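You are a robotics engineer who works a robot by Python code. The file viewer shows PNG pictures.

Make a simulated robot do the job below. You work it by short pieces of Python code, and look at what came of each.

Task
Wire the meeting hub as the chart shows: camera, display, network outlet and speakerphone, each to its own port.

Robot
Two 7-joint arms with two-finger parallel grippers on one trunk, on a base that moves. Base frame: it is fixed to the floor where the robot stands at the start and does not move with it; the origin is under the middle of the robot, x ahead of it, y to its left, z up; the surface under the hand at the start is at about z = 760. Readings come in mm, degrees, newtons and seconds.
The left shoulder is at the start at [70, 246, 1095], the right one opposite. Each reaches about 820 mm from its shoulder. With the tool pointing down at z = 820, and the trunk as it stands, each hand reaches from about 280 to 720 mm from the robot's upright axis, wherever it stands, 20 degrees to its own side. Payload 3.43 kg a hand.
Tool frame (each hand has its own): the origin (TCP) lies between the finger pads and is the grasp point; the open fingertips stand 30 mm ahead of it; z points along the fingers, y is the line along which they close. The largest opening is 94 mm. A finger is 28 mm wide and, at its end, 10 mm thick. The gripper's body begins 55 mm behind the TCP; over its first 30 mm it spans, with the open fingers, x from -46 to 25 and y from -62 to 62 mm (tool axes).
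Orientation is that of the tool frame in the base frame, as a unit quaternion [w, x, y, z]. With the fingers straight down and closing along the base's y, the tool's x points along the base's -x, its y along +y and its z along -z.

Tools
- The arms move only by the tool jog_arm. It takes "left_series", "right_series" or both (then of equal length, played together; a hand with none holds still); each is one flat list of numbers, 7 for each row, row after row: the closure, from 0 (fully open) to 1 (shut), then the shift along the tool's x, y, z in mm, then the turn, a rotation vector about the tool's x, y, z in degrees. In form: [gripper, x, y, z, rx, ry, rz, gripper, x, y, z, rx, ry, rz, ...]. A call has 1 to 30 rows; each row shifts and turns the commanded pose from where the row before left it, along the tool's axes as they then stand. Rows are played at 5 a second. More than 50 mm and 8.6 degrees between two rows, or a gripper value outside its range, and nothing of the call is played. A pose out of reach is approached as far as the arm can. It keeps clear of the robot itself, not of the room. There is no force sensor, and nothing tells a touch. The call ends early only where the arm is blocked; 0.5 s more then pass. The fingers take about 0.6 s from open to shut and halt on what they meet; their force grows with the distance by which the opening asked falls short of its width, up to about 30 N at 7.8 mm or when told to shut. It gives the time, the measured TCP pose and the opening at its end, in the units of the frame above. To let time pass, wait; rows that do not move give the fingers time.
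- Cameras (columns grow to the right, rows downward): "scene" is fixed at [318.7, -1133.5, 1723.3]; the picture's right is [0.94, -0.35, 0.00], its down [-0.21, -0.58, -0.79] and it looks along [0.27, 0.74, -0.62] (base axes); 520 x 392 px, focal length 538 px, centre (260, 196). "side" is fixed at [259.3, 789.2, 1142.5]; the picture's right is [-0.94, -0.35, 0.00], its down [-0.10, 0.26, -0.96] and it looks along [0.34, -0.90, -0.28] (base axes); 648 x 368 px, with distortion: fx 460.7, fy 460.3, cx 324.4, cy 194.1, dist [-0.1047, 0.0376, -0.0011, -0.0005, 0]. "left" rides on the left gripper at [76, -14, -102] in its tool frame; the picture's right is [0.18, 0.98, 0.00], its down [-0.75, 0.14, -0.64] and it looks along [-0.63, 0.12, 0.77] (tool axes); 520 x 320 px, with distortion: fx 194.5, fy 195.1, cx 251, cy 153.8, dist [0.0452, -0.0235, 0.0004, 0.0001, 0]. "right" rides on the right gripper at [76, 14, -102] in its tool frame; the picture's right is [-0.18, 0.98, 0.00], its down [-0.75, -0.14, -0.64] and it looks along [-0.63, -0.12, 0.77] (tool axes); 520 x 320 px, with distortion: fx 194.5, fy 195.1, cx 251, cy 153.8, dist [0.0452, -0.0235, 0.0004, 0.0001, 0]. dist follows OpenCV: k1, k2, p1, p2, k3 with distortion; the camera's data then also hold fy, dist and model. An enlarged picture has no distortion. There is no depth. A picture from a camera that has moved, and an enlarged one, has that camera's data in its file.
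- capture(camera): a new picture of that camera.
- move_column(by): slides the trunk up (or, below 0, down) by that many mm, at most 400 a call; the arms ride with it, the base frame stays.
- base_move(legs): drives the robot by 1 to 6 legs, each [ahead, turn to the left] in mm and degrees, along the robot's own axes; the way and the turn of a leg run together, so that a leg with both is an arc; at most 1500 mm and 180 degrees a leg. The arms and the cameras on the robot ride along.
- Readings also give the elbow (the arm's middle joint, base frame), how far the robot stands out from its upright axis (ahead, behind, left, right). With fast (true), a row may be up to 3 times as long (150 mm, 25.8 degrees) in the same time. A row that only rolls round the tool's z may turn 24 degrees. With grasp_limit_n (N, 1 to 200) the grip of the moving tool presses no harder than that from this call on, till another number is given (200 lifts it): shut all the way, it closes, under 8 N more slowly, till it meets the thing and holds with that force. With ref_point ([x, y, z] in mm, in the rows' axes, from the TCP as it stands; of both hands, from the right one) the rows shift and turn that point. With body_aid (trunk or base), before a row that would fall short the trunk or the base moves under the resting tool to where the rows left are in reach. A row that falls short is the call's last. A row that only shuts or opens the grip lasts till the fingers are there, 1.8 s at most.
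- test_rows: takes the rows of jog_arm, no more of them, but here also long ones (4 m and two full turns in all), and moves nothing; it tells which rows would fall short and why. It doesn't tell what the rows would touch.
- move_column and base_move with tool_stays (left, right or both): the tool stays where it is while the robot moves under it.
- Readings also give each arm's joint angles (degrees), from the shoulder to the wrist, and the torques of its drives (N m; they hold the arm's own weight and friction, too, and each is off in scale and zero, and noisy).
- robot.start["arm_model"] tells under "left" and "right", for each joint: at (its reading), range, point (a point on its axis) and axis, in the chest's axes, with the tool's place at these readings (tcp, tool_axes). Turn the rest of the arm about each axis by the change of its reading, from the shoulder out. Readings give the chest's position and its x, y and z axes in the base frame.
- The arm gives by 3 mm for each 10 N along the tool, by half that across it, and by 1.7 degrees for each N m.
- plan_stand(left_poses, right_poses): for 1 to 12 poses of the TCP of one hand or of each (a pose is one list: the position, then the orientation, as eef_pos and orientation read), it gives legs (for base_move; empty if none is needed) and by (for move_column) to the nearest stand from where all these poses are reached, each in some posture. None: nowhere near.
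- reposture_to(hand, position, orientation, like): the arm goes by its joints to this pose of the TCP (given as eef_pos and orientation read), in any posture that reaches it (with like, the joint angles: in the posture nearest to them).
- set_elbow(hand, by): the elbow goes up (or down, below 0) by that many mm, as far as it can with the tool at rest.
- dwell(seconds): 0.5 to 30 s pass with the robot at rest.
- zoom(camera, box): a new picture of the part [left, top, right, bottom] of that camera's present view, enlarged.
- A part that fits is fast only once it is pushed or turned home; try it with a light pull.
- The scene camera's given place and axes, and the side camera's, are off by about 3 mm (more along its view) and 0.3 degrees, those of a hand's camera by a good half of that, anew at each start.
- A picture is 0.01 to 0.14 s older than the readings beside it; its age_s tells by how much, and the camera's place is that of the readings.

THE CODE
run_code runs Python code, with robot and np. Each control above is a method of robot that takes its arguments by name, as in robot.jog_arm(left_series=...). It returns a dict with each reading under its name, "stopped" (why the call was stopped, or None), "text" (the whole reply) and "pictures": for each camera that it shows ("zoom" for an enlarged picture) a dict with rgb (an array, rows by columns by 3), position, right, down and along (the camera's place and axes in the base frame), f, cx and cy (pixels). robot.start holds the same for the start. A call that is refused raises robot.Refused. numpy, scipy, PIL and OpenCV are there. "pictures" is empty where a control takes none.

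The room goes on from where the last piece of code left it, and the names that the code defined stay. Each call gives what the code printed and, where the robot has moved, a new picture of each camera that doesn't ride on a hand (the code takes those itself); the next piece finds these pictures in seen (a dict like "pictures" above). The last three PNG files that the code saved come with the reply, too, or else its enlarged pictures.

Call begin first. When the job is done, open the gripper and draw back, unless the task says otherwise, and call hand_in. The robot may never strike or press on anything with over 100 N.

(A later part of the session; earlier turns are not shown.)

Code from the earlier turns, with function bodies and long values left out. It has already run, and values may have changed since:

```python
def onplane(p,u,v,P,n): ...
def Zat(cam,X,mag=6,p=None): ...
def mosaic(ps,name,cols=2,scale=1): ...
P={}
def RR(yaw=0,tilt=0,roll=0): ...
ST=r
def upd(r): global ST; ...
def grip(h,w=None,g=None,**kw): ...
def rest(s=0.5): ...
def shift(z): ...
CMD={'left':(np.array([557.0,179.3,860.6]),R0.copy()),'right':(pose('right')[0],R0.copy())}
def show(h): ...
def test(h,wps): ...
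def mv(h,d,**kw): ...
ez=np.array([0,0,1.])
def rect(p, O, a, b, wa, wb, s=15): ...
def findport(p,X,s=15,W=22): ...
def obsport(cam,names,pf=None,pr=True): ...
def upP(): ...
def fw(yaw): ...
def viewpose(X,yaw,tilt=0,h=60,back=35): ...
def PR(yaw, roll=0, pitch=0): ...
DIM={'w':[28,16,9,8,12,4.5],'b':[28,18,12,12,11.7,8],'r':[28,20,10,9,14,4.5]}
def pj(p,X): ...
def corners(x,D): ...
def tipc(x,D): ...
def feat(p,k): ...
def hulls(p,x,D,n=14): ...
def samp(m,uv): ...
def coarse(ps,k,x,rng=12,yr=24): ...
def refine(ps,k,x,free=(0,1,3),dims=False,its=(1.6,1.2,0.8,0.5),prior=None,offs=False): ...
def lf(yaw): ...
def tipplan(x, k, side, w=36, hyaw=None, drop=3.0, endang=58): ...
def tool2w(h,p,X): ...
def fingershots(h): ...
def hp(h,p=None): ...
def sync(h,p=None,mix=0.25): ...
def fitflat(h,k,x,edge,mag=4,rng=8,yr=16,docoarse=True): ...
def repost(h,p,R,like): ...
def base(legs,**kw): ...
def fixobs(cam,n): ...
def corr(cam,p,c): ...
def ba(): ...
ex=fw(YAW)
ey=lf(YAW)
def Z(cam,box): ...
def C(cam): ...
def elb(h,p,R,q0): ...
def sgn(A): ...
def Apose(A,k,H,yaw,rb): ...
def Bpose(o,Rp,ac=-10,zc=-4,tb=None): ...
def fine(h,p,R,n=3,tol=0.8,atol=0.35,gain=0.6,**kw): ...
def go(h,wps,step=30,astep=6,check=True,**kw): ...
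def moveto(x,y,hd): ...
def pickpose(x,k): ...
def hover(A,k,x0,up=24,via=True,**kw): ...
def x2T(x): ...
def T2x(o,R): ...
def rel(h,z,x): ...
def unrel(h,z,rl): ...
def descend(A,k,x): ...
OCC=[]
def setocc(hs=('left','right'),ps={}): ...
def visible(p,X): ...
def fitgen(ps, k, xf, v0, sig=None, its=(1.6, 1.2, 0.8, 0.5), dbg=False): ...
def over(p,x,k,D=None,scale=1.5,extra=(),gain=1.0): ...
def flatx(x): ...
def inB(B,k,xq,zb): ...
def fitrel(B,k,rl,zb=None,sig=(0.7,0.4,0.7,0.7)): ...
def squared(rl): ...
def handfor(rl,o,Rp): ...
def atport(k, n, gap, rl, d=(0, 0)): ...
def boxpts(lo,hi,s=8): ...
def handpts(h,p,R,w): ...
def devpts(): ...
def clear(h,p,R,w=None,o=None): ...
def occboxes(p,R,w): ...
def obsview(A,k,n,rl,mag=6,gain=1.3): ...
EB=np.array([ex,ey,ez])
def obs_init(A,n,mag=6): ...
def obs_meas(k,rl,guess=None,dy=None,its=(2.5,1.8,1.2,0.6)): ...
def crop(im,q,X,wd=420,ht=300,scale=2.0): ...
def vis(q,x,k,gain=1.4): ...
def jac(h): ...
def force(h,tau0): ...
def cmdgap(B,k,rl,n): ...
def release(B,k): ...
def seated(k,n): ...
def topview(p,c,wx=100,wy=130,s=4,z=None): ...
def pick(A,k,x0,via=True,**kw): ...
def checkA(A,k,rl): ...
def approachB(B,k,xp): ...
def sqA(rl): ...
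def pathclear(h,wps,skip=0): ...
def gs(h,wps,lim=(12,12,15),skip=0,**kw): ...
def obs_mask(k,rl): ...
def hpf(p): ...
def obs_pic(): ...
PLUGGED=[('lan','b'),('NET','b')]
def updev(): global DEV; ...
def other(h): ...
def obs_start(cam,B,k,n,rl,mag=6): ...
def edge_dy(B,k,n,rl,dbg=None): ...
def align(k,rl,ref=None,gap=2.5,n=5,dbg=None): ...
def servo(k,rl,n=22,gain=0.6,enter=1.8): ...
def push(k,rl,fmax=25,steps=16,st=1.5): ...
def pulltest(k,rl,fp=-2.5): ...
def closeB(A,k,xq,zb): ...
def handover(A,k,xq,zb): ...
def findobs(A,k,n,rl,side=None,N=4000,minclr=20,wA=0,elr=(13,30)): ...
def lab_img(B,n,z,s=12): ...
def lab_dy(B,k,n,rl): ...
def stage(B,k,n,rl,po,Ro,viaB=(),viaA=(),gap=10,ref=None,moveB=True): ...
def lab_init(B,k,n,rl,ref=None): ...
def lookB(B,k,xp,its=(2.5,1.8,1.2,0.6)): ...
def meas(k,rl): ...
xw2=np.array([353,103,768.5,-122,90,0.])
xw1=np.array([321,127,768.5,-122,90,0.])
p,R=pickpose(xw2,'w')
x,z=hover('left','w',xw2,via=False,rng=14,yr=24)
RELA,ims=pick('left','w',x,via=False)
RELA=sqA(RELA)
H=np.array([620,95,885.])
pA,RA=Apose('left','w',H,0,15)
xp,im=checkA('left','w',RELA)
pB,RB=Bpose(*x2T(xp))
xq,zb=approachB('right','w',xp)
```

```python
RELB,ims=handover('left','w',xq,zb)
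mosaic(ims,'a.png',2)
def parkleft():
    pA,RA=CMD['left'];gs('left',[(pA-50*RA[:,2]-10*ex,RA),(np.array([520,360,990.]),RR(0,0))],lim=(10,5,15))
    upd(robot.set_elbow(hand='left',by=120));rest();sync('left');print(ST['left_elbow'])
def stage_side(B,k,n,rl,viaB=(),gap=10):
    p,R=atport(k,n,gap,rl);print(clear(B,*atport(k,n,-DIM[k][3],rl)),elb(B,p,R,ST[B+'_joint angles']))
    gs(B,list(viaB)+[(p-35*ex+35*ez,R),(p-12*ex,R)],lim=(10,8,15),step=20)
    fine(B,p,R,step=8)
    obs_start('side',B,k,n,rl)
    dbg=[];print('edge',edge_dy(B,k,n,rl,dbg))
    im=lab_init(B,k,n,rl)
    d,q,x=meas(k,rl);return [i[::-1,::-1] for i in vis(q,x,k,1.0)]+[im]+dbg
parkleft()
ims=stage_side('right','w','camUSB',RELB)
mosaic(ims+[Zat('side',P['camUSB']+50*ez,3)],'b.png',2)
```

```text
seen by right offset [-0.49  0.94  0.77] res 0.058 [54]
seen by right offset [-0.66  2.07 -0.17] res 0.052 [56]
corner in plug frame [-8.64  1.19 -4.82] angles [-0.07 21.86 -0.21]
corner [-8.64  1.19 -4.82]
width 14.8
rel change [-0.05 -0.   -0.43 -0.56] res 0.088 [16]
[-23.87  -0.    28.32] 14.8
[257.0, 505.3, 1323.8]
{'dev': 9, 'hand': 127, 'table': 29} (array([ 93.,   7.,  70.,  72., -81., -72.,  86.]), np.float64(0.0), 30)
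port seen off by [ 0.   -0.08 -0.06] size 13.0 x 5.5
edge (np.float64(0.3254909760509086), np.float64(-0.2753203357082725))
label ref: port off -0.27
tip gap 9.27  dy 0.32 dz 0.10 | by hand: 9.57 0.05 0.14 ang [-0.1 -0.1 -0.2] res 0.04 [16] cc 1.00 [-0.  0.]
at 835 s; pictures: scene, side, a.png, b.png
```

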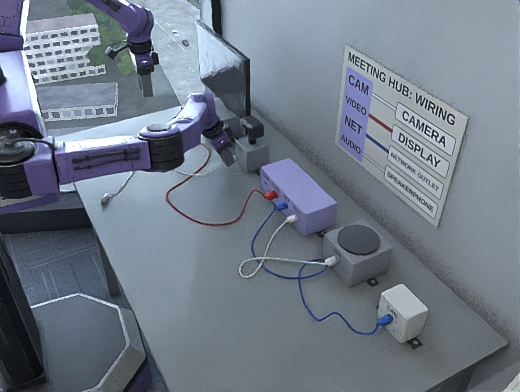

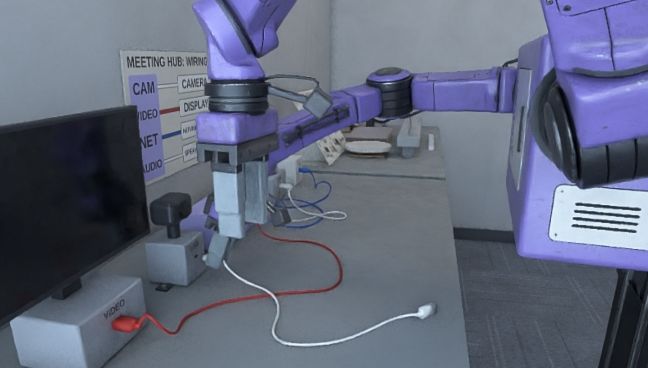

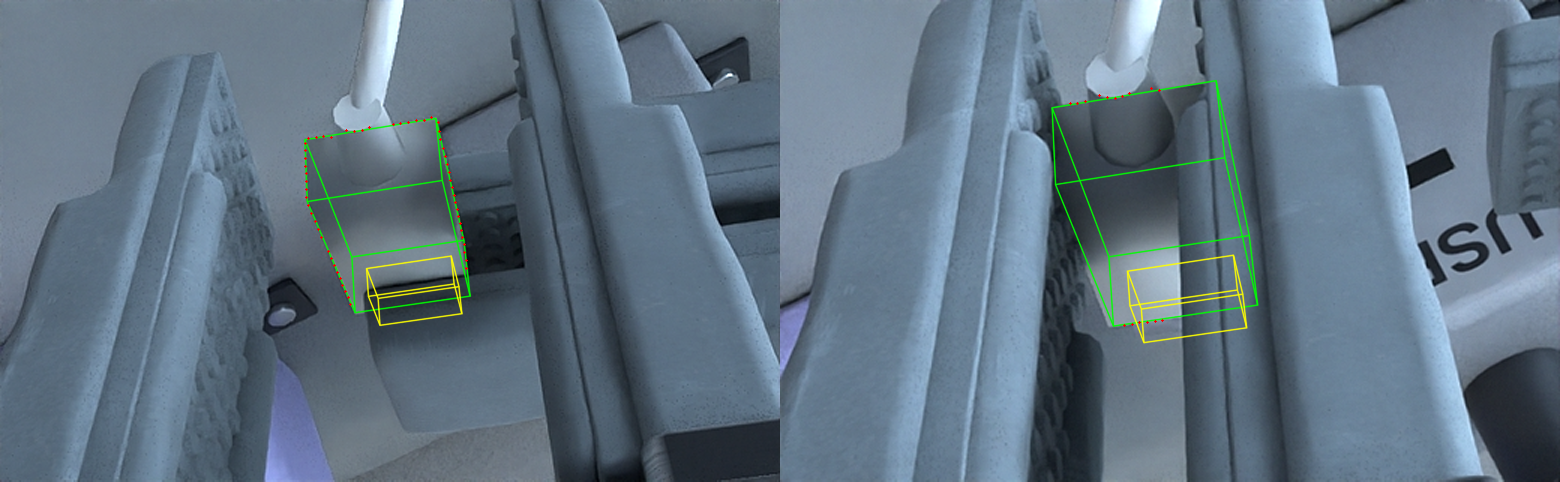

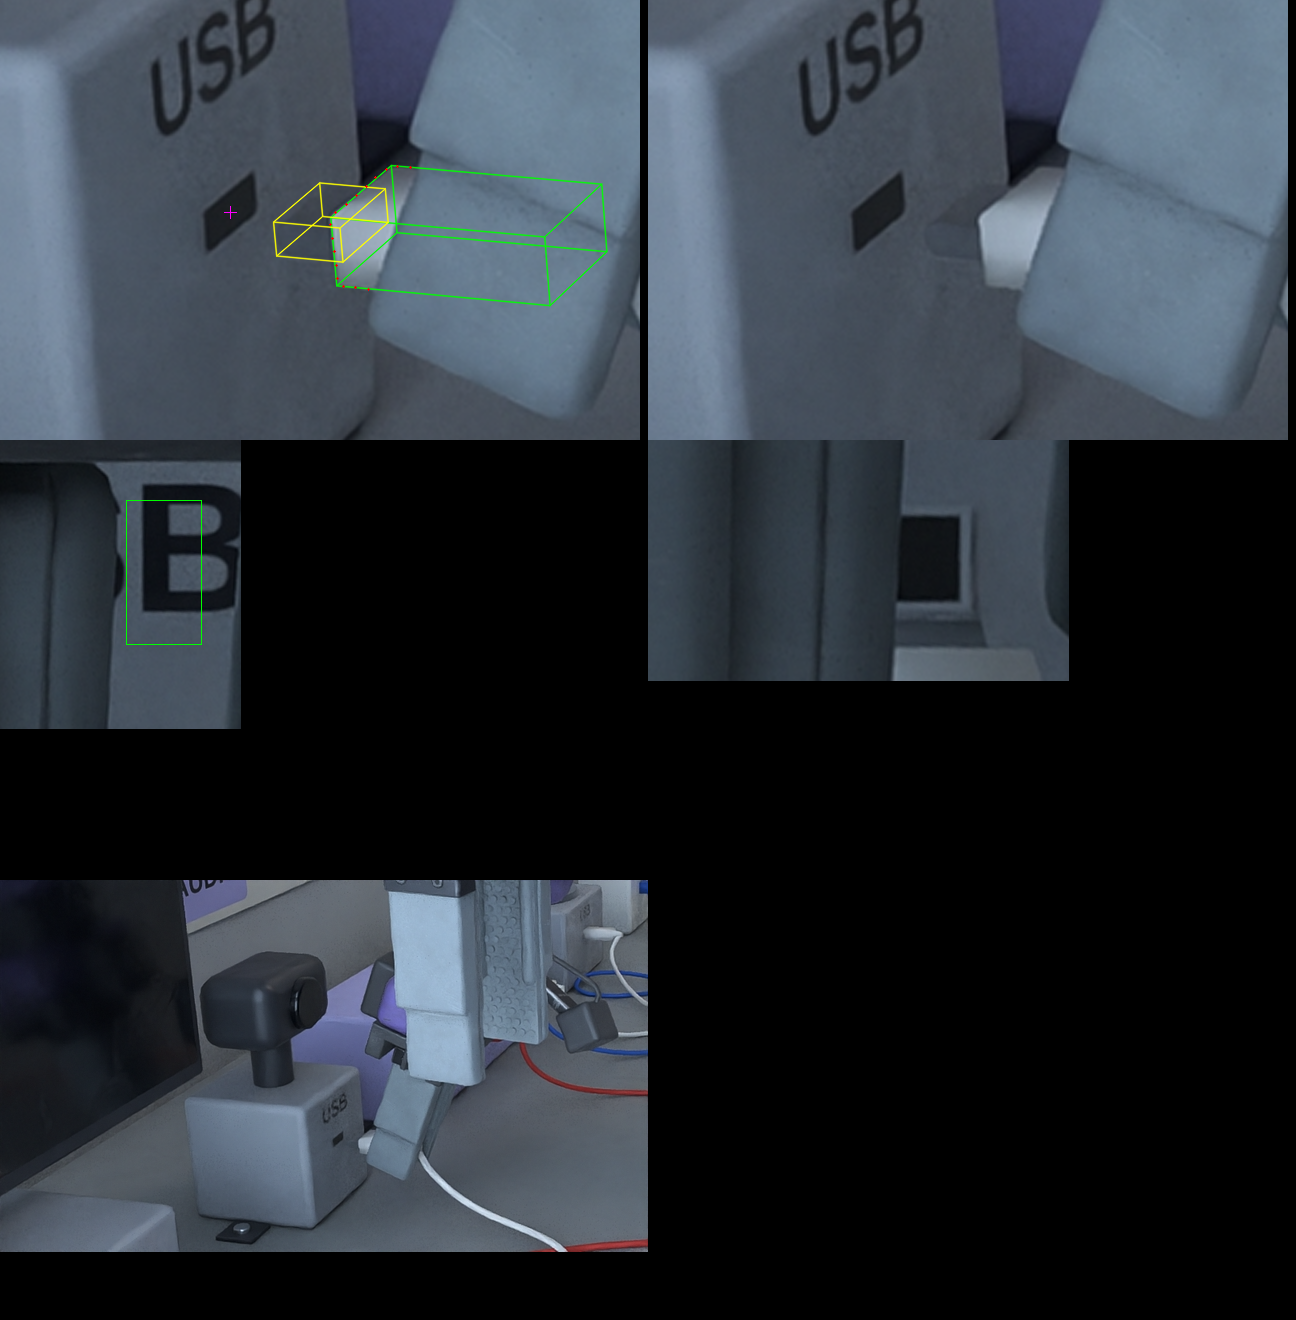

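```python
z=Zat('side',P['camUSB']+50*ez,3)
for nm,(u,v) in dict(lens=(310,1003-880),top=(300,962-880)).items():
    print(nm,EB@(onplane(z,u,v,P['camUSB'],ey)-P['camUSB']))
print('gripper box corner',EB@(onplane(z,361,1010-880,P['camUSB']+22*ey,ey)-P['camUSB']))
p,R=atport('w','camUSB',-8.8,RELB);print([ (EB@(p+R@np.array(c)-P['camUSB'])).round(0) for c in([-46,0,-55],[-46,0,-100],[-42,0,-140])])
```

```text
lens [10.83 -0.   87.73]
top [ 14.97  -0.   113.22]
gripper box corner [-34.06  22.    93.58]
[array([-10.,   0.,  86.]), array([-26.,   0., 128.]), array([-44.,   0., 163.])]
at 835 s; pictures: 2505_zoom.png
```

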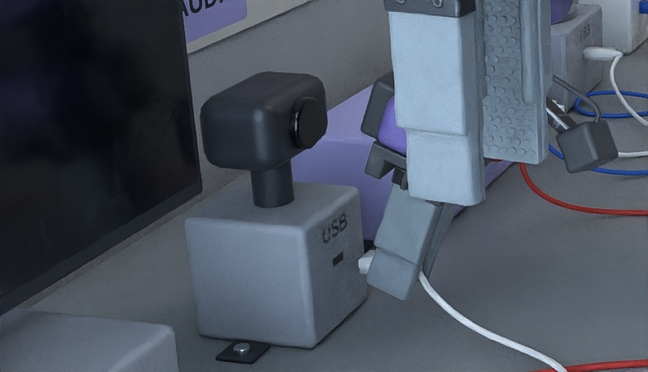

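```python
ok,ims=servo('w',RELB)
if ok:
    ok,im=push('w',RELB);ims+=im
mosaic([i[::-1,::-1] for i in ims],'a.png',2)
```

```text
tip gap 9.28  dy 0.32 dz 0.10 | by hand: 9.57 0.05 0.14 ang [-0.1 -0.1 -0.2] res 0.10 [16] cc 1.00 [0. 0.]
tip gap 7.43  dy -0.51 dz -0.05 | by hand: 8.10 -1.78 -1.02 ang [-0.2 -0.2 -0.3] res 0.04 [16] cc 1.00 [0. 0.]
tip gap 4.70  dy 0.03 dz 0.53 | by hand: 5.52 -0.49 -0.08 ang [-0.1 -0.2 -0.2] res 0.10 [16] cc 1.00 [-0.  0.]
tip gap 4.56  dy 0.01 dz 0.28 | by hand: 5.32 -0.43 -0.30 ang [-0.1 -0.2 -0.3] res 0.04 [16] cc 1.00 [0. 0.]
tip gap 3.45  dy -0.22 dz -1.06 | by hand: 3.81 0.01 -0.93 ang [-0.1 -0.1 -0.2] res 0.11 [15] cc 1.00 [-0.  0.]
tip gap 1.93  dy 0.24 dz -0.27 | by hand: 2.22 -0.03 -1.03 ang [-0.1 -0.1 -0.2] res 0.06 [15] cc 1.00 [-0.  0.]
tip gap 1.92  dy 0.42 dz 0.73 | by hand: 2.52 -0.11 -0.07 ang [-0.2 -0.2 -0.2] res 0.06 [15] cc 1.00 [-0.  0.]
tip gap 0.87  dy 0.08 dz 0.46 | by hand: 1.62 -0.19 -0.12 ang [-0.2 -0.1 -0.3] res 0.10 [15] cc 0.99 [-0.  0.]
tip gap 0.74  dy 0.11 dz 0.47 | by hand: 1.46 -0.24 -0.23 ang [-0.2 -0.1 -0.3] res 0.10 [15] cc 0.99 [-0.  0.]
tip gap -0.54  dy 0.65 dz 0.35 | by hand: 0.04 0.63 -0.36 ang [-0.2 -0.  -0.1] res 0.06 [15] cc 0.99 [-0.  0.]
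tip gap -1.34  dy 0.28 dz 0.32 | by hand: -1.17 0.42 0.64 ang [-0.  -0.1 -0.1] res 0.03 [15] cc 0.99 [-0.  0.]
tip gap -1.48  dy 0.20 dz 0.40 | by hand: -1.50 0.35 0.65 ang [ 0.  -0.1 -0.1] res 0.05 [15] cc 0.99 [-0.  0.]
tip gap -1.52  dy 0.20 dz 0.38 | by hand: -1.49 0.34 0.64 ang [ 0.  -0.1 -0.1] res 0.04 [15] cc 0.99 [-0.  0.]
tip gap -1.69  dy 0.35 dz 0.54 | by hand: -0.52 1.50 0.63 ang [-0.  -0.1 -0.2] res 0.05 [15] cc 0.99 [-0.  0.]
tip gap -2.53  dy 0.10 dz 0.34 | by hand: -2.77 0.25 -0.10 ang [ 0.5  0.  -0.1] res 0.11 [15] cc 0.99 [-0.  0.]
entered [ 6.42 -3.33 -3.8 ]
tip gap -3.82  dy 0.45 dz 0.38 | by hand: -3.91 0.01 -0.16 ang [ 0.3  0.1 -0.2] res 0.04 [15] cc 0.98 [-0.  0.]
     depth 3.82 F [ 8.06 -2.8  -3.38] cmd -8.0
tip gap -3.88  dy 0.42 dz 0.34 | by hand: -4.00 -0.02 -0.16 ang [ 0.3  0.1 -0.2] res 0.06 [15] cc 0.98 [-0.  0.]
     depth 3.88 F [ 8.13 -2.84 -3.36] cmd -9.5
tip gap -4.73  dy 0.54 dz 0.44 | by hand: -3.91 0.60 1.09 ang [ 0.3  0.1 -0.2] res 0.09 [15] cc 0.98 [-0.  0.]
     depth 4.73 F [11.2  -2.58 -4.99] cmd -11.0
tip gap -8.21  dy 0.32 dz 0.25 | by hand: -8.74 0.13 -1.07 ang [ 0.3  0.1 -0.1] res 0.06 [15] cc 0.95 [-0.  0.]
     depth 8.21 F [ 8.6  -2.56 -5.37] cmd -12.5
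tip gap -8.55  dy 0.46 dz 0.29 | by hand: -7.92 1.27 -0.58 ang [ 0.4  0.1 -0.1] res 0.06 [15] cc 0.96 [-0.  0.]
     depth 8.55 F [ 7.4  -4.81 -4.48] cmd -14.0
pos err [-6.64 -0.77  0.42]
tip gap -8.68  dy 0.34 dz 0.22 | by hand: -8.54 1.40 -0.03 ang [ 0.4  0.  -0.3] res 0.05 [15] cc 0.96 [-0.  0.]
     depth 8.68 F [12.44 -2.98 -4.78] cmd -15.5
pos err [-8.12 -0.88  0.42]
tip gap -8.57  dy 0.52 dz 0.33 | by hand: -7.77 0.58 0.39 ang [ 0.2 -0.1 -0.4] res 0.05 [15] cc 0.96 [-0.  0.]
     depth 8.57 F [15.42  0.41 -5.71] cmd -17.0
home
at 857 s; pictures: scene, side, a.png
```

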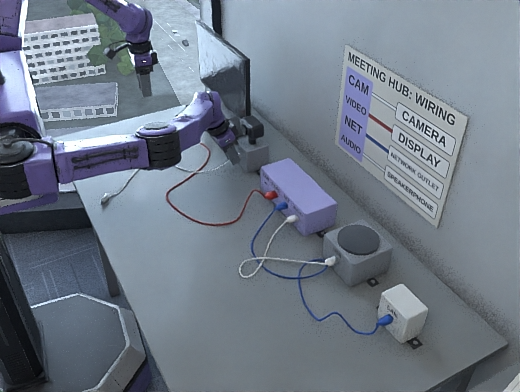

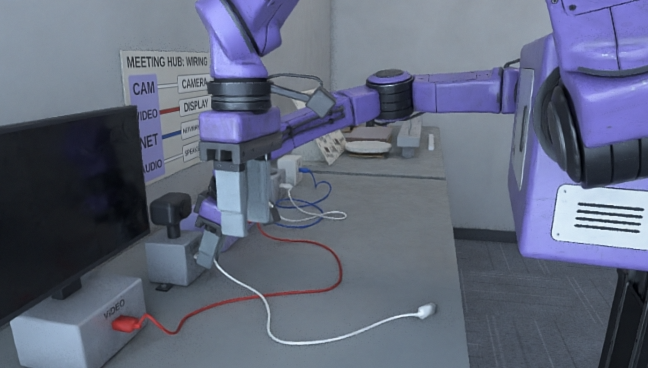

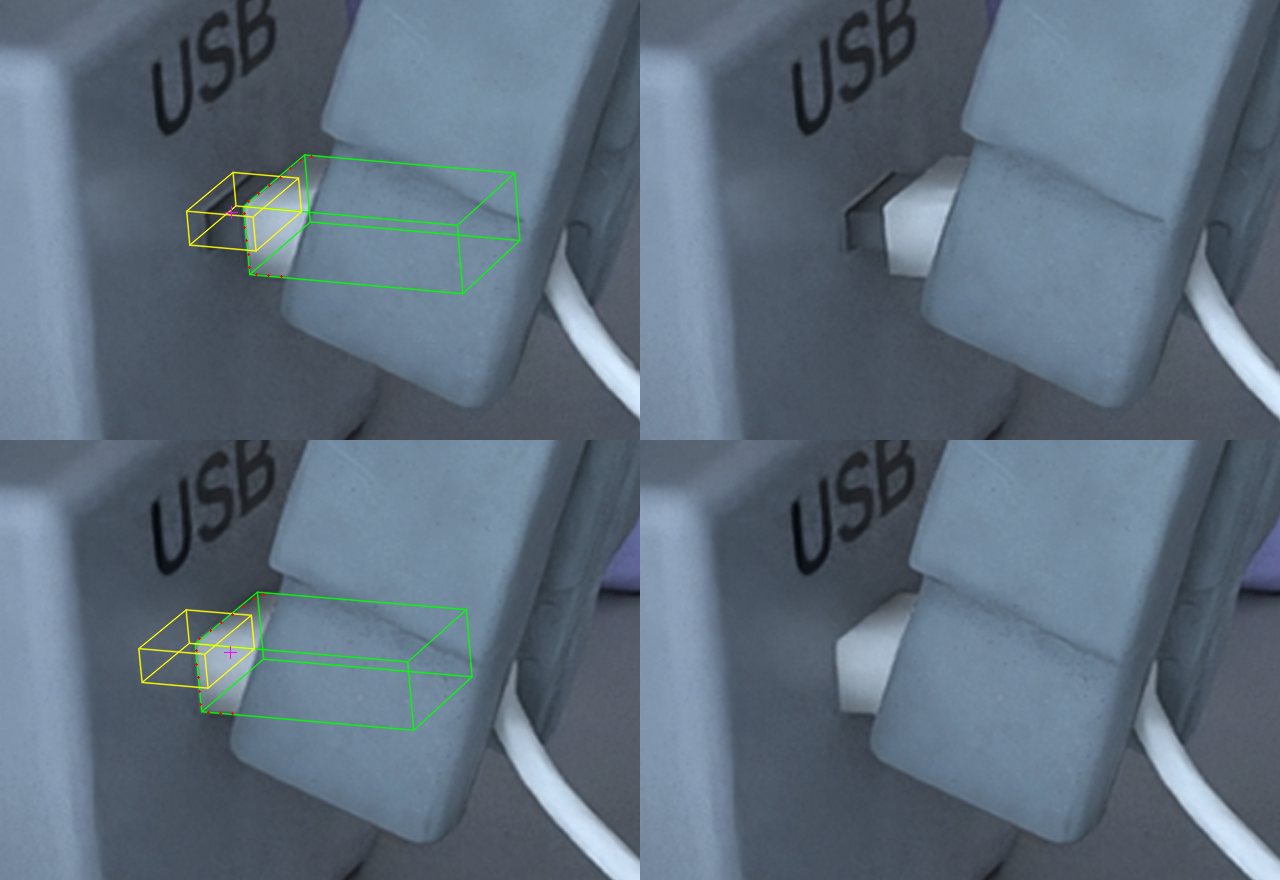

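```python
held=pulltest('w',RELB);print(held);assert held
release('right','w');PLUGGED.append(('camUSB','w'))
p,R=CMD['right'];go('right',[(p-40*ex+40*ez,R)]);updev();gs('right',[(np.array([560,-180,1000.]),RR(0,5))])
ims=[i[::-1,::-1] for i in seated('w','camUSB')]
base([[-125,0]])
OCC.clear();grip('left',30)
xw1=np.array([326,125,768.5,-130,90,0.]);p,R=pickpose(xw1,'w')
gs('left',[(np.array([390,220,930.]),RR(-60,0)),(p+70*ez,R)])
x,z=hover('left','w',xw1,via=False,rng=14,yr=24)
mosaic(ims+[over(z,x,'w'),Zat('left',x[:3],2)],'a.png',2)
```

```text
tip gap -8.56  dy 0.52 dz 0.34 | by hand: -7.77 0.58 0.39 ang [ 0.2 -0.1 -0.4] res 0.06 [15] cc 0.96 [-0.  0.]
tip gap -8.60  dy 0.47 dz 0.28 | by hand: -8.50 0.53 0.29 ang [ 0.2  0.1 -0.2] res 0.05 [15] cc 0.97 [-0.  0.]
     pull: depth 8.60 F [ 6.22 -2.97 -3.12]
tip gap -8.62  dy 0.43 dz 0.24 | by hand: -8.54 0.58 0.30 ang [ 0.2  0.1 -0.1] res 0.06 [15] cc 0.96 [-0.  0.]
     pull: depth 8.62 F [ 3.27 -3.09 -3.07]
tip gap -8.63  dy 0.43 dz 0.31 | by hand: -8.55 0.58 0.32 ang [ 0.2  0.1 -0.1] res 0.05 [15] cc 0.96 [-0.  0.]
     pull: depth 8.63 F [ 3.48 -2.92 -3.28]
tip gap -8.68  dy 0.35 dz 0.21 | by hand: -9.16 0.74 -0.33 ang [0.2 0.3 0.1] res 0.06 [15] cc 0.96 [0. 0.]
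     pull: depth 8.68 F [-0.24 -4.07 -3.42]
tip gap -8.57  dy 0.52 dz 0.27 | by hand: -7.97 0.58 0.43 ang [0.3 0.2 0.5] res 0.04 [15] cc 0.96 [-0.  0.]
     pull: depth 8.57 F [-1.91 -3.39 -5.16]
tip gap -8.57  dy 0.51 dz 0.29 | by hand: -7.93 -0.02 0.19 ang [0.3 0.3 0.4] res 0.05 [15] cc 0.96 [-0.  0.]
     pull: depth 8.57 F [-2.97 -4.51 -3.67]
True
seat: dx 0.03 dz 0.08 pitch 0.5 0.05 [52]
[-30.5, 100.1, 2.1] [-25.7, 98.4, 1095.5]
plug [ 326.46  127.13  768.5  -125.     90.      0.  ] res 0.033
at 882 s; pictures: scene, side, a.png
```

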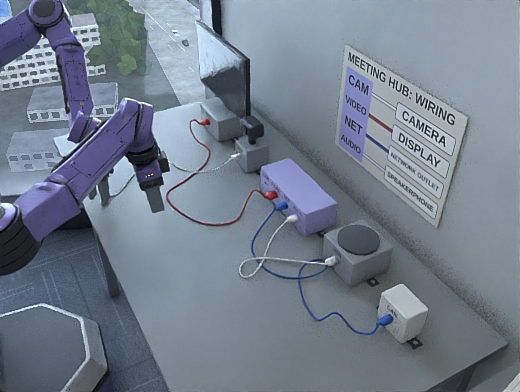

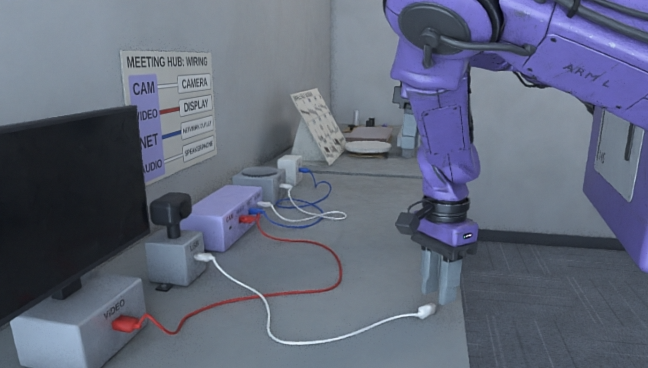

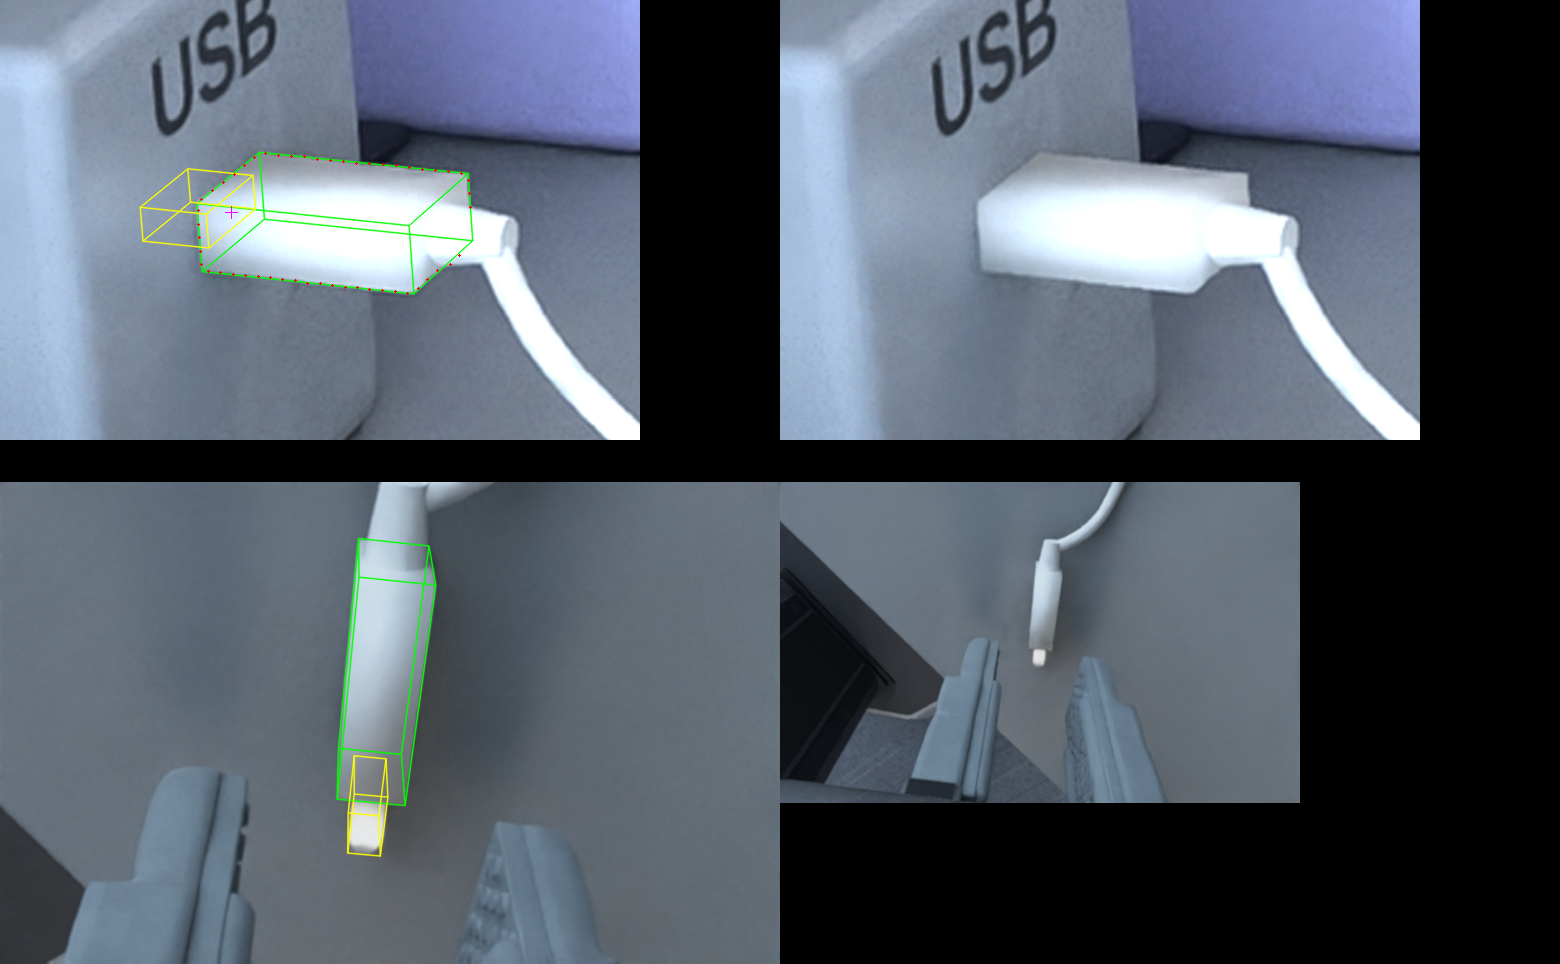

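```python
RELA,ims=pick('left','w',x,via=False);RELA=sqA(RELA)
gs('left',[(np.array([370,115,880.]),RR(-100,0)),(np.array([450,100,915.]),RR(-10,0))],step=20)
base([[130,0]]);print(CMD['left'][0],CMD['right'][0])
H=np.array([620,70,885.])
pA,RA=Apose('left','w',H,0,15)
gs('left',[(pA+20*ez-15*ex,RR(0,0,-30)),(pA,RA)],step=20)
fine('left',pA,RA,n=1)
xp,im=checkA('left','w',RELA);ims.append(im);print(xp);XP0=xp.copy()
pB,RB=Bpose(*x2T(xp));print(pathclear('right',[(pB-80*RB[:,2],RB)]))
xq,zb=approachB('right','w',xp);ims.append(over(zb,xq,'w',gain=1.3))
mosaic(ims,'a.png',2)
```

```text
plug [ 326.14  127.35  768.5  -124.99   90.      0.  ] res 0.067
{'dev': 327, 'hand': 201, 'table': 3}
plug [ 326.71  127.17  768.5  -125.09   90.      0.  ] 0.049665388759640064 hand [324.66 121.17 800.15] [-125.04   -0.28   -0.31]
plug [ 326.34  127.68  768.5  -125.28   90.      0.  ] 0.053036790571976904 hand [322.27 122.33 792.78] rel [ 6.82  0.36 24.24]
width 8.2
[106.0, 108.0, 1.9] [104.1, 103.3, 1094.2]
[578.49 106.31 914.65] [ 561.71 -181.02  995.22]
[619.54  70.3  887.18  -0.38  14.83  -0.04]
[181.97  57.24 177.53]
seen by right offset [-1.41  0.88 -1.37] res 0.061 [46]
at 909 s; pictures: scene, side, a.png
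```

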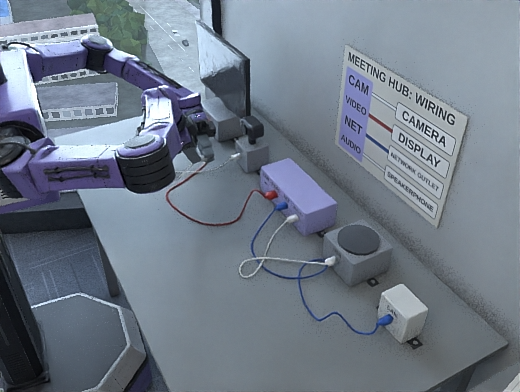

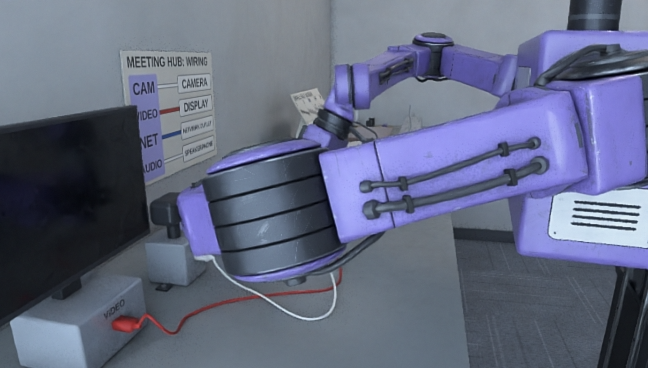

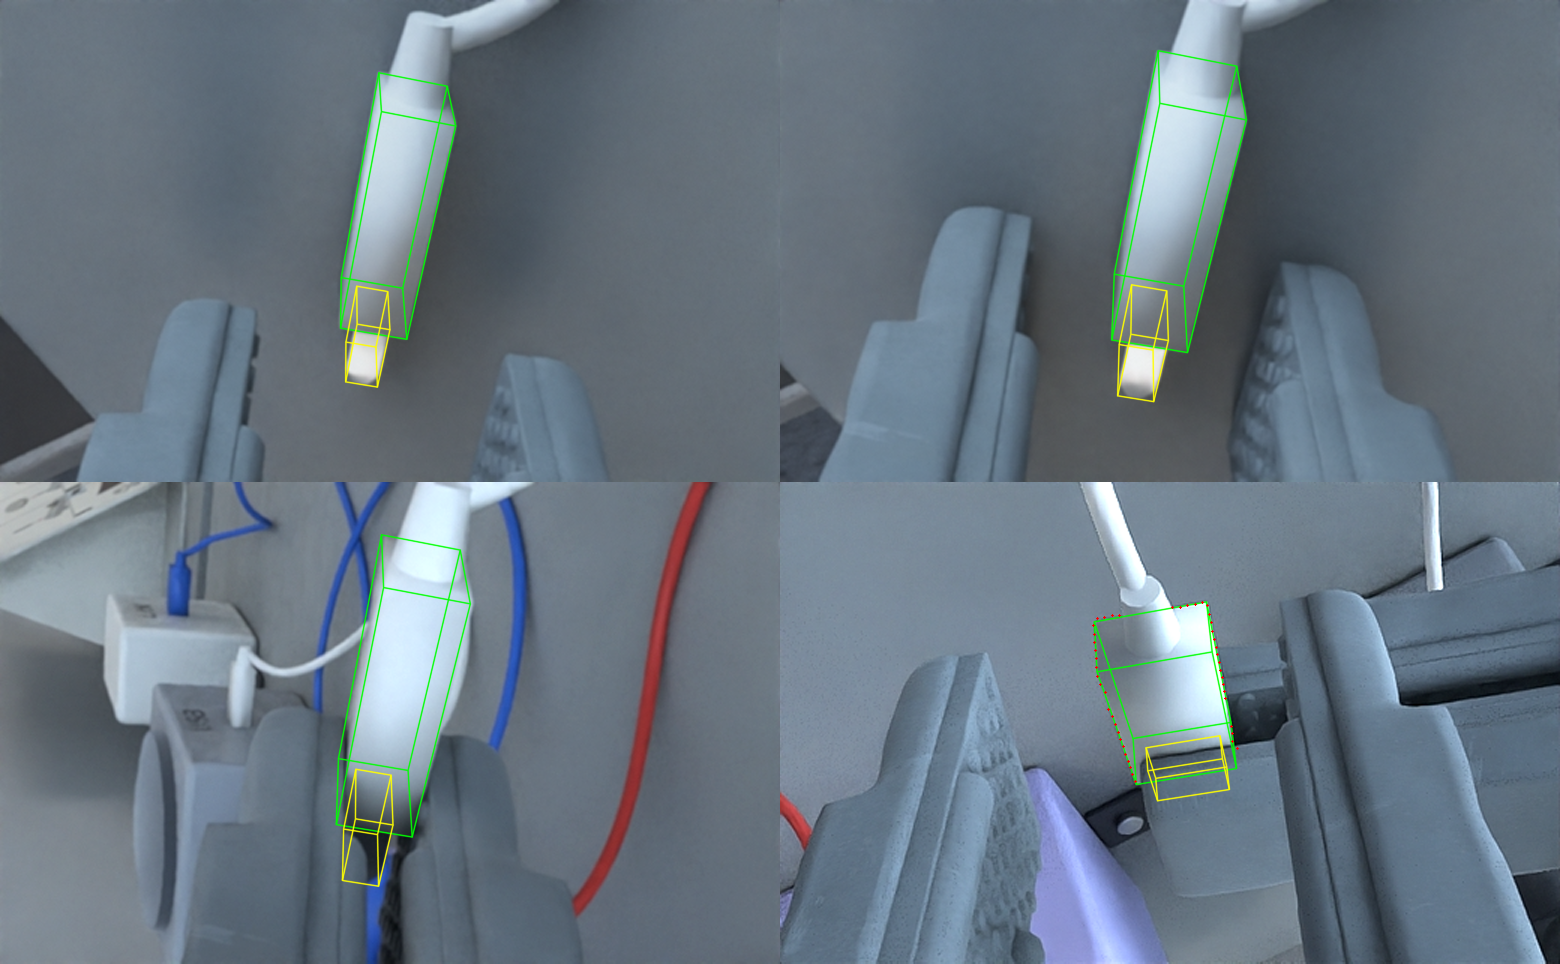

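```python
RELB,ims=handover('left','w',xq,zb)
mosaic(ims,'a.png',2)
pA,RA=CMD['left'];gs('left',[(pA-50*RA[:,2]-10*ex,RA),(np.array([520,360,1000.]),RR(0,0)),(np.array([520,360,1080.]),RR(0,0))],lim=(10,5,15))
upd(robot.set_elbow(hand='left',by=80));rest();sync('left');print(ST['left_elbow'])
ims=stage_side('right','w','CAM',RELB)
mosaic(ims+[Zat('side',P['CAM']+20*ez,3)],'b.png',2)
```

```text
seen by right offset [-0.68  0.25 -0.85] res 0.054 [51]
seen by right offset [-1.28 -0.75 -2.4 ] res 0.079 [54]
corner in plug frame [-9.44  0.45 -5.04] angles [ 0.07 22.01  0.37]
corner [-9.44  0.45 -5.04]
width 14.9
rel change [-0.12  0.   -0.17 -0.1 ] res 0.042 [17]
[-24.76   0.    28.7 ] 14.9
[229.7, 516.0, 1334.3]
{'dev': 10, 'hand': 301, 'table': 29} (array([102.,  28.,  57.,  87., -82., -59.,  74.]), np.float64(0.0), 51)
port seen off by [ 0.   -0.12 -0.03] size 13.3 x 5.7
edge (np.float64(0.44952932877682783), np.float64(-0.49714039925309805))
label ref: port off -0.49
tip gap 9.35  dy 0.44 dz -1.09 | by hand: 10.88 -0.05 0.12 ang [0.2 0.2 0. ] res 0.13 [14] cc 0.99 [-0.   0.1]
at 928 s; pictures: scene, side, a.png, b.png
```

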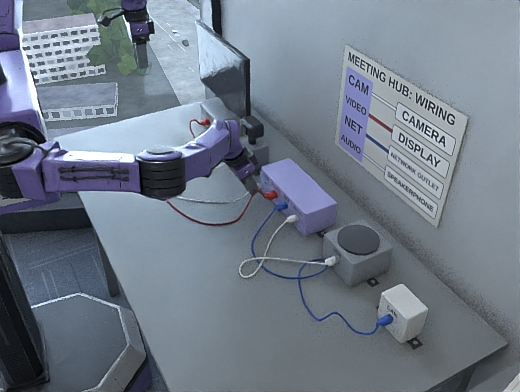

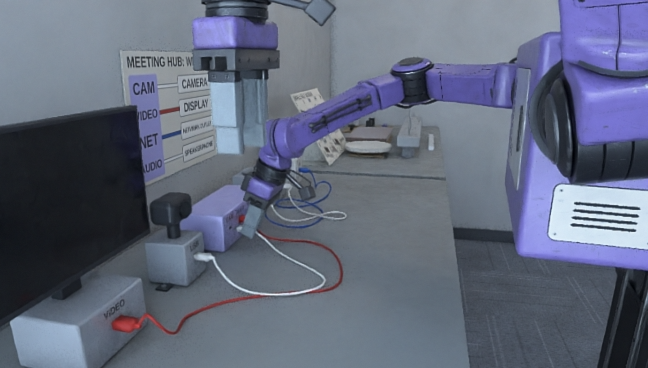

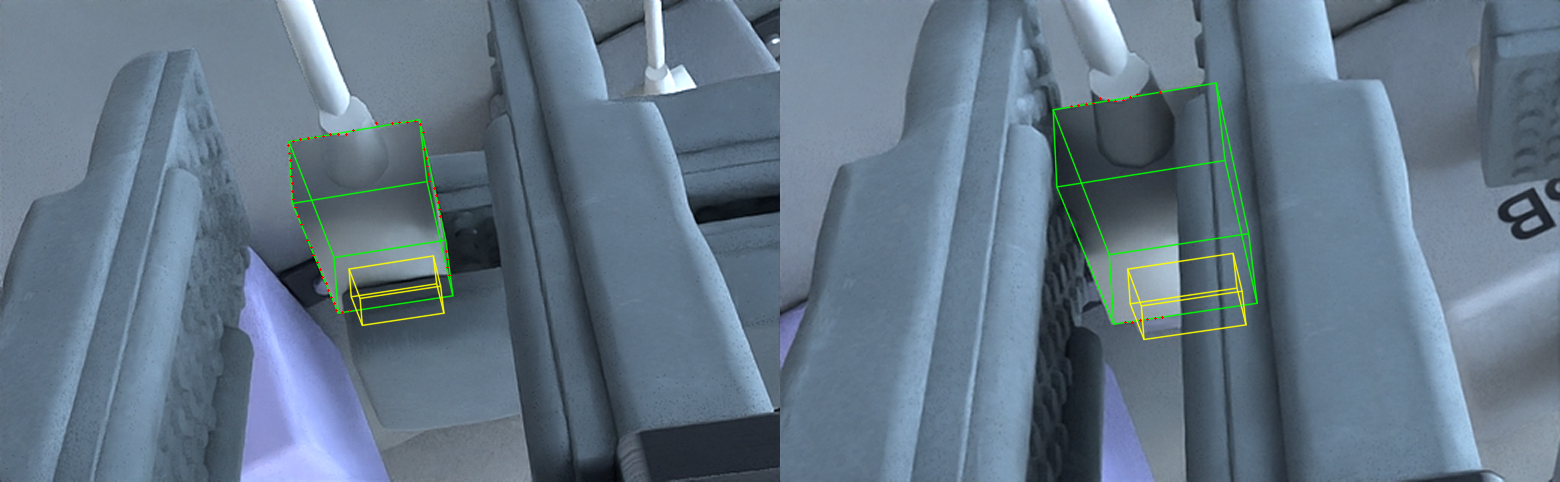

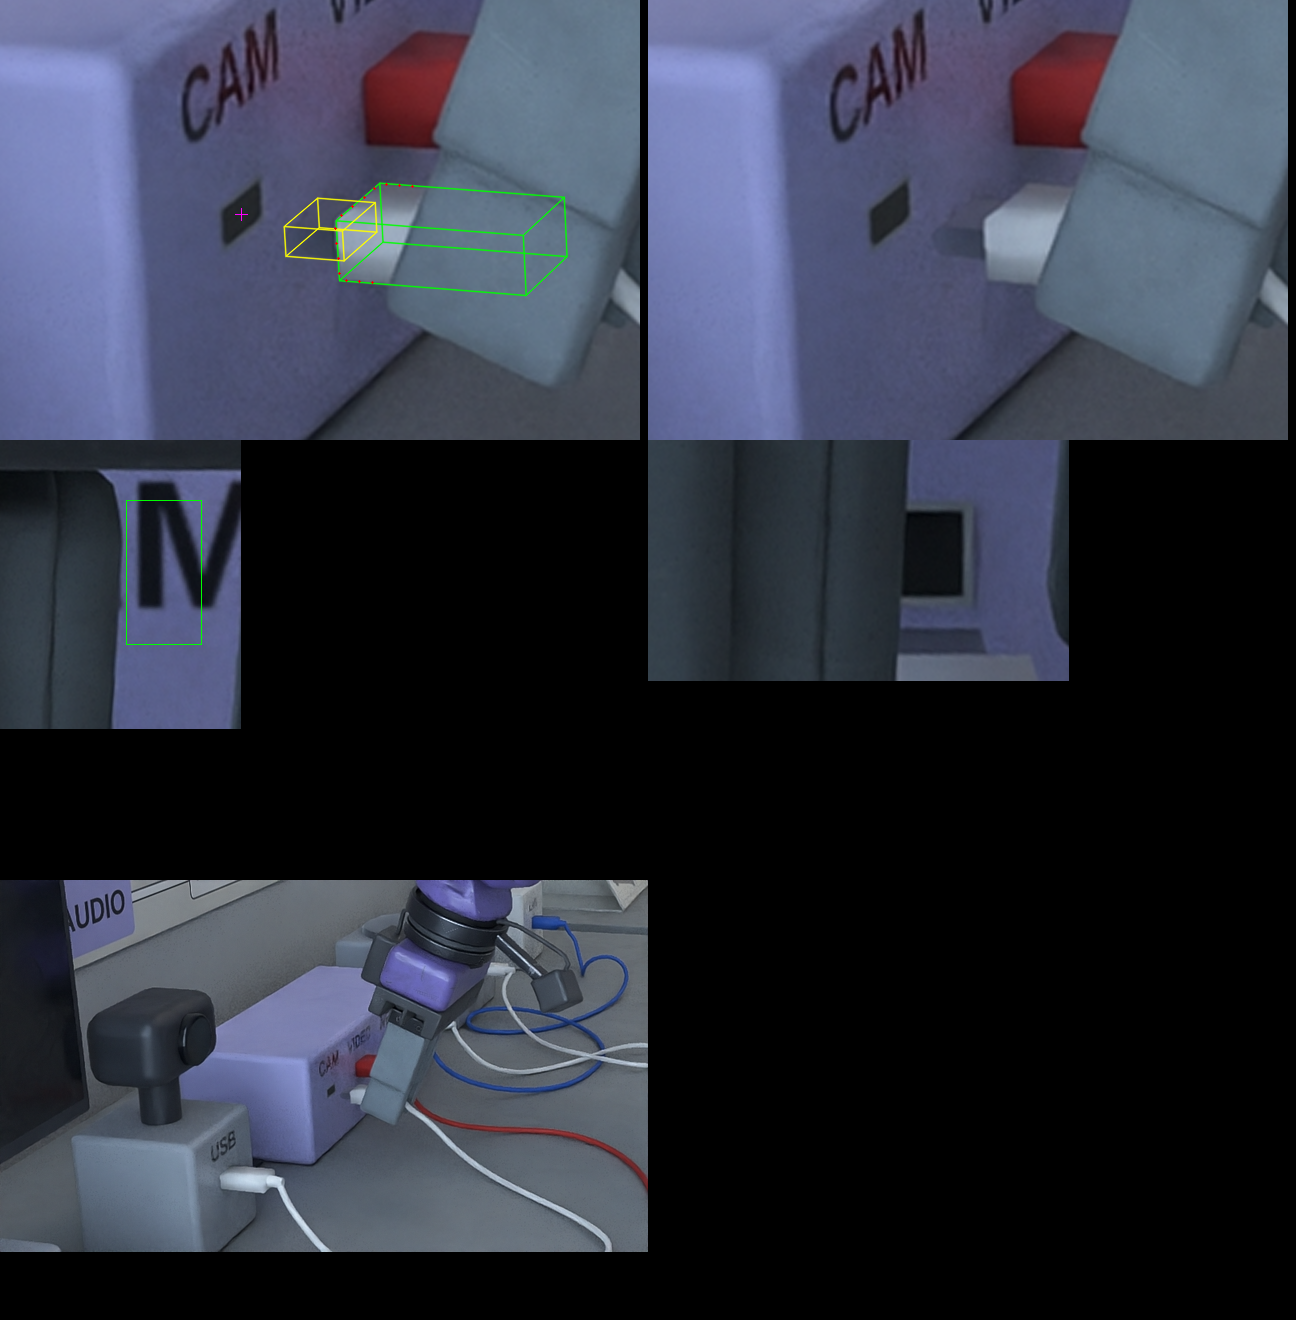

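```python
ok,ims=servo('w',RELB)
if ok:
    ok,im=push('w',RELB);ims+=im
mosaic([i[::-1,::-1] for i in ims],'a.png',2)
```

```text
tip gap 9.30  dy 0.44 dz -1.12 | by hand: 10.88 -0.05 0.12 ang [0.2 0.2 0. ] res 0.09 [14] cc 1.00 [ 0. -0.]
tip gap 6.31  dy 0.01 dz -0.41 | by hand: 8.23 -0.65 -0.43 ang [ 0.2  0.3 -0. ] res 0.11 [14] cc 1.00 [0. 0.]
tip gap 4.53  dy -0.63 dz 0.16 | by hand: 7.00 -0.04 0.49 ang [ 0.3  0.3 -0. ] res 0.12 [14] cc 0.99 [0. 0.]
tip gap 3.28  dy -1.39 dz -1.11 | by hand: 4.12 -1.38 0.60 ang [0.2 0.2 0. ] res 0.10 [13] cc 0.99 [0. 0.]
tip gap 3.17  dy 0.72 dz 0.18 | by hand: 4.63 1.56 1.21 ang [ 0.2  0.3 -0. ] res 0.09 [13] cc 0.99 [0. 0.]
tip gap 2.99  dy 0.63 dz -0.42 | by hand: 4.37 1.22 0.26 ang [0.2 0.2 0. ] res 0.05 [14] cc 0.99 [-0.  0.]
tip gap 1.07  dy 0.54 dz -0.67 | by hand: 1.61 0.71 -0.50 ang [0.3 0.3 0.1] res 0.12 [13] cc 0.99 [0.  0.1]
tip gap 0.75  dy 0.64 dz 0.60 | by hand: 1.94 0.82 0.47 ang [0.2 0.2 0.1] res 0.07 [13] cc 0.99 [0.  0.1]
tip gap -0.02  dy 0.25 dz 0.10 | by hand: 0.61 -0.91 0.99 ang [0.2 0.3 0.1] res 0.08 [11] cc 0.99 [0.  0.1]
tip gap -0.91  dy 0.31 dz 0.08 | by hand: -0.61 -0.27 1.67 ang [0.3 0.3 0.1] res 0.09 [11] cc 0.99 [-0.   0.1]
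tip gap -1.15  dy 0.14 dz 0.09 | by hand: -0.85 -0.44 1.72 ang [0.3 0.3 0.1] res 0.10 [11] cc 0.99 [0.  0.1]
tip gap -1.65  dy 0.01 dz 0.16 | by hand: -0.71 0.85 1.30 ang [ 0.5  0.3 -0.2] res 0.09 [14] cc 0.98 [0.  0.1]
tip gap -1.60  dy -0.01 dz 0.22 | by hand: -0.81 0.83 1.31 ang [ 0.5  0.3 -0.1] res 0.09 [13] cc 0.98 [-0.   0.1]
tip gap -2.35  dy 0.13 dz 0.23 | by hand: -1.83 1.56 1.95 ang [ 0.6  0.3 -0.2] res 0.04 [11] cc 0.98 [0. 0.]
entered [ 8.34 -0.85 -0.93]
tip gap -3.48  dy 0.41 dz 0.32 | by hand: -3.13 0.76 1.27 ang [ 0.4  0.4 -0.3] res 0.06 [14] cc 0.98 [0.  0.1]
     depth 3.48 F [10.77 -0.56 -1.29] cmd -4.7
tip gap -3.98  dy 0.52 dz 0.29 | by hand: -2.65 0.44 1.55 ang [ 0.4  0.3 -0.2] res 0.05 [14] cc 0.99 [0.  0.1]
     depth 3.98 F [ 9.91 -1.21 -1.42] cmd -6.2
tip gap -4.34  dy 0.64 dz 0.33 | by hand: -2.27 0.73 0.22 ang [ 0.5  0.4 -0.4] res 0.06 [14] cc 0.98 [0. 0.]
     depth 4.34 F [12.09 -0.85 -1.86] cmd -7.7
tip gap -7.47  dy 0.42 dz 0.14 | by hand: -6.42 -0.32 -0.08 ang [ 0.3  0.2 -0.2] res 0.06 [14] cc 0.98 [0.  0.1]
     depth 7.47 F [ 9.46 -0.71 -1.72] cmd -9.2
tip gap -8.21  dy 0.62 dz 0.29 | by hand: -6.39 -0.21 -0.48 ang [ 0.3  0.3 -0.2] res 0.07 [14] cc 0.98 [0.  0.1]
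     depth 8.21 F [11.3  -0.31 -2.67] cmd -10.7
tip gap -8.62  dy 0.53 dz 0.28 | by hand: -7.00 1.20 2.17 ang [ 0.4  0.3 -0.2] res 0.12 [12] cc 0.98 [0.  0.1]
     depth 8.62 F [14.68 -0.79 -2.49] cmd -12.2
tip gap -8.60  dy 0.52 dz 0.12 | by hand: -7.02 1.27 2.17 ang [ 0.4  0.3 -0.2] res 0.14 [14] cc 0.97 [0.  0.1]
     depth 8.60 F [17.31 -0.25 -3.31] cmd -13.7
home
at 951 s; pictures: scene, side, a.png
```

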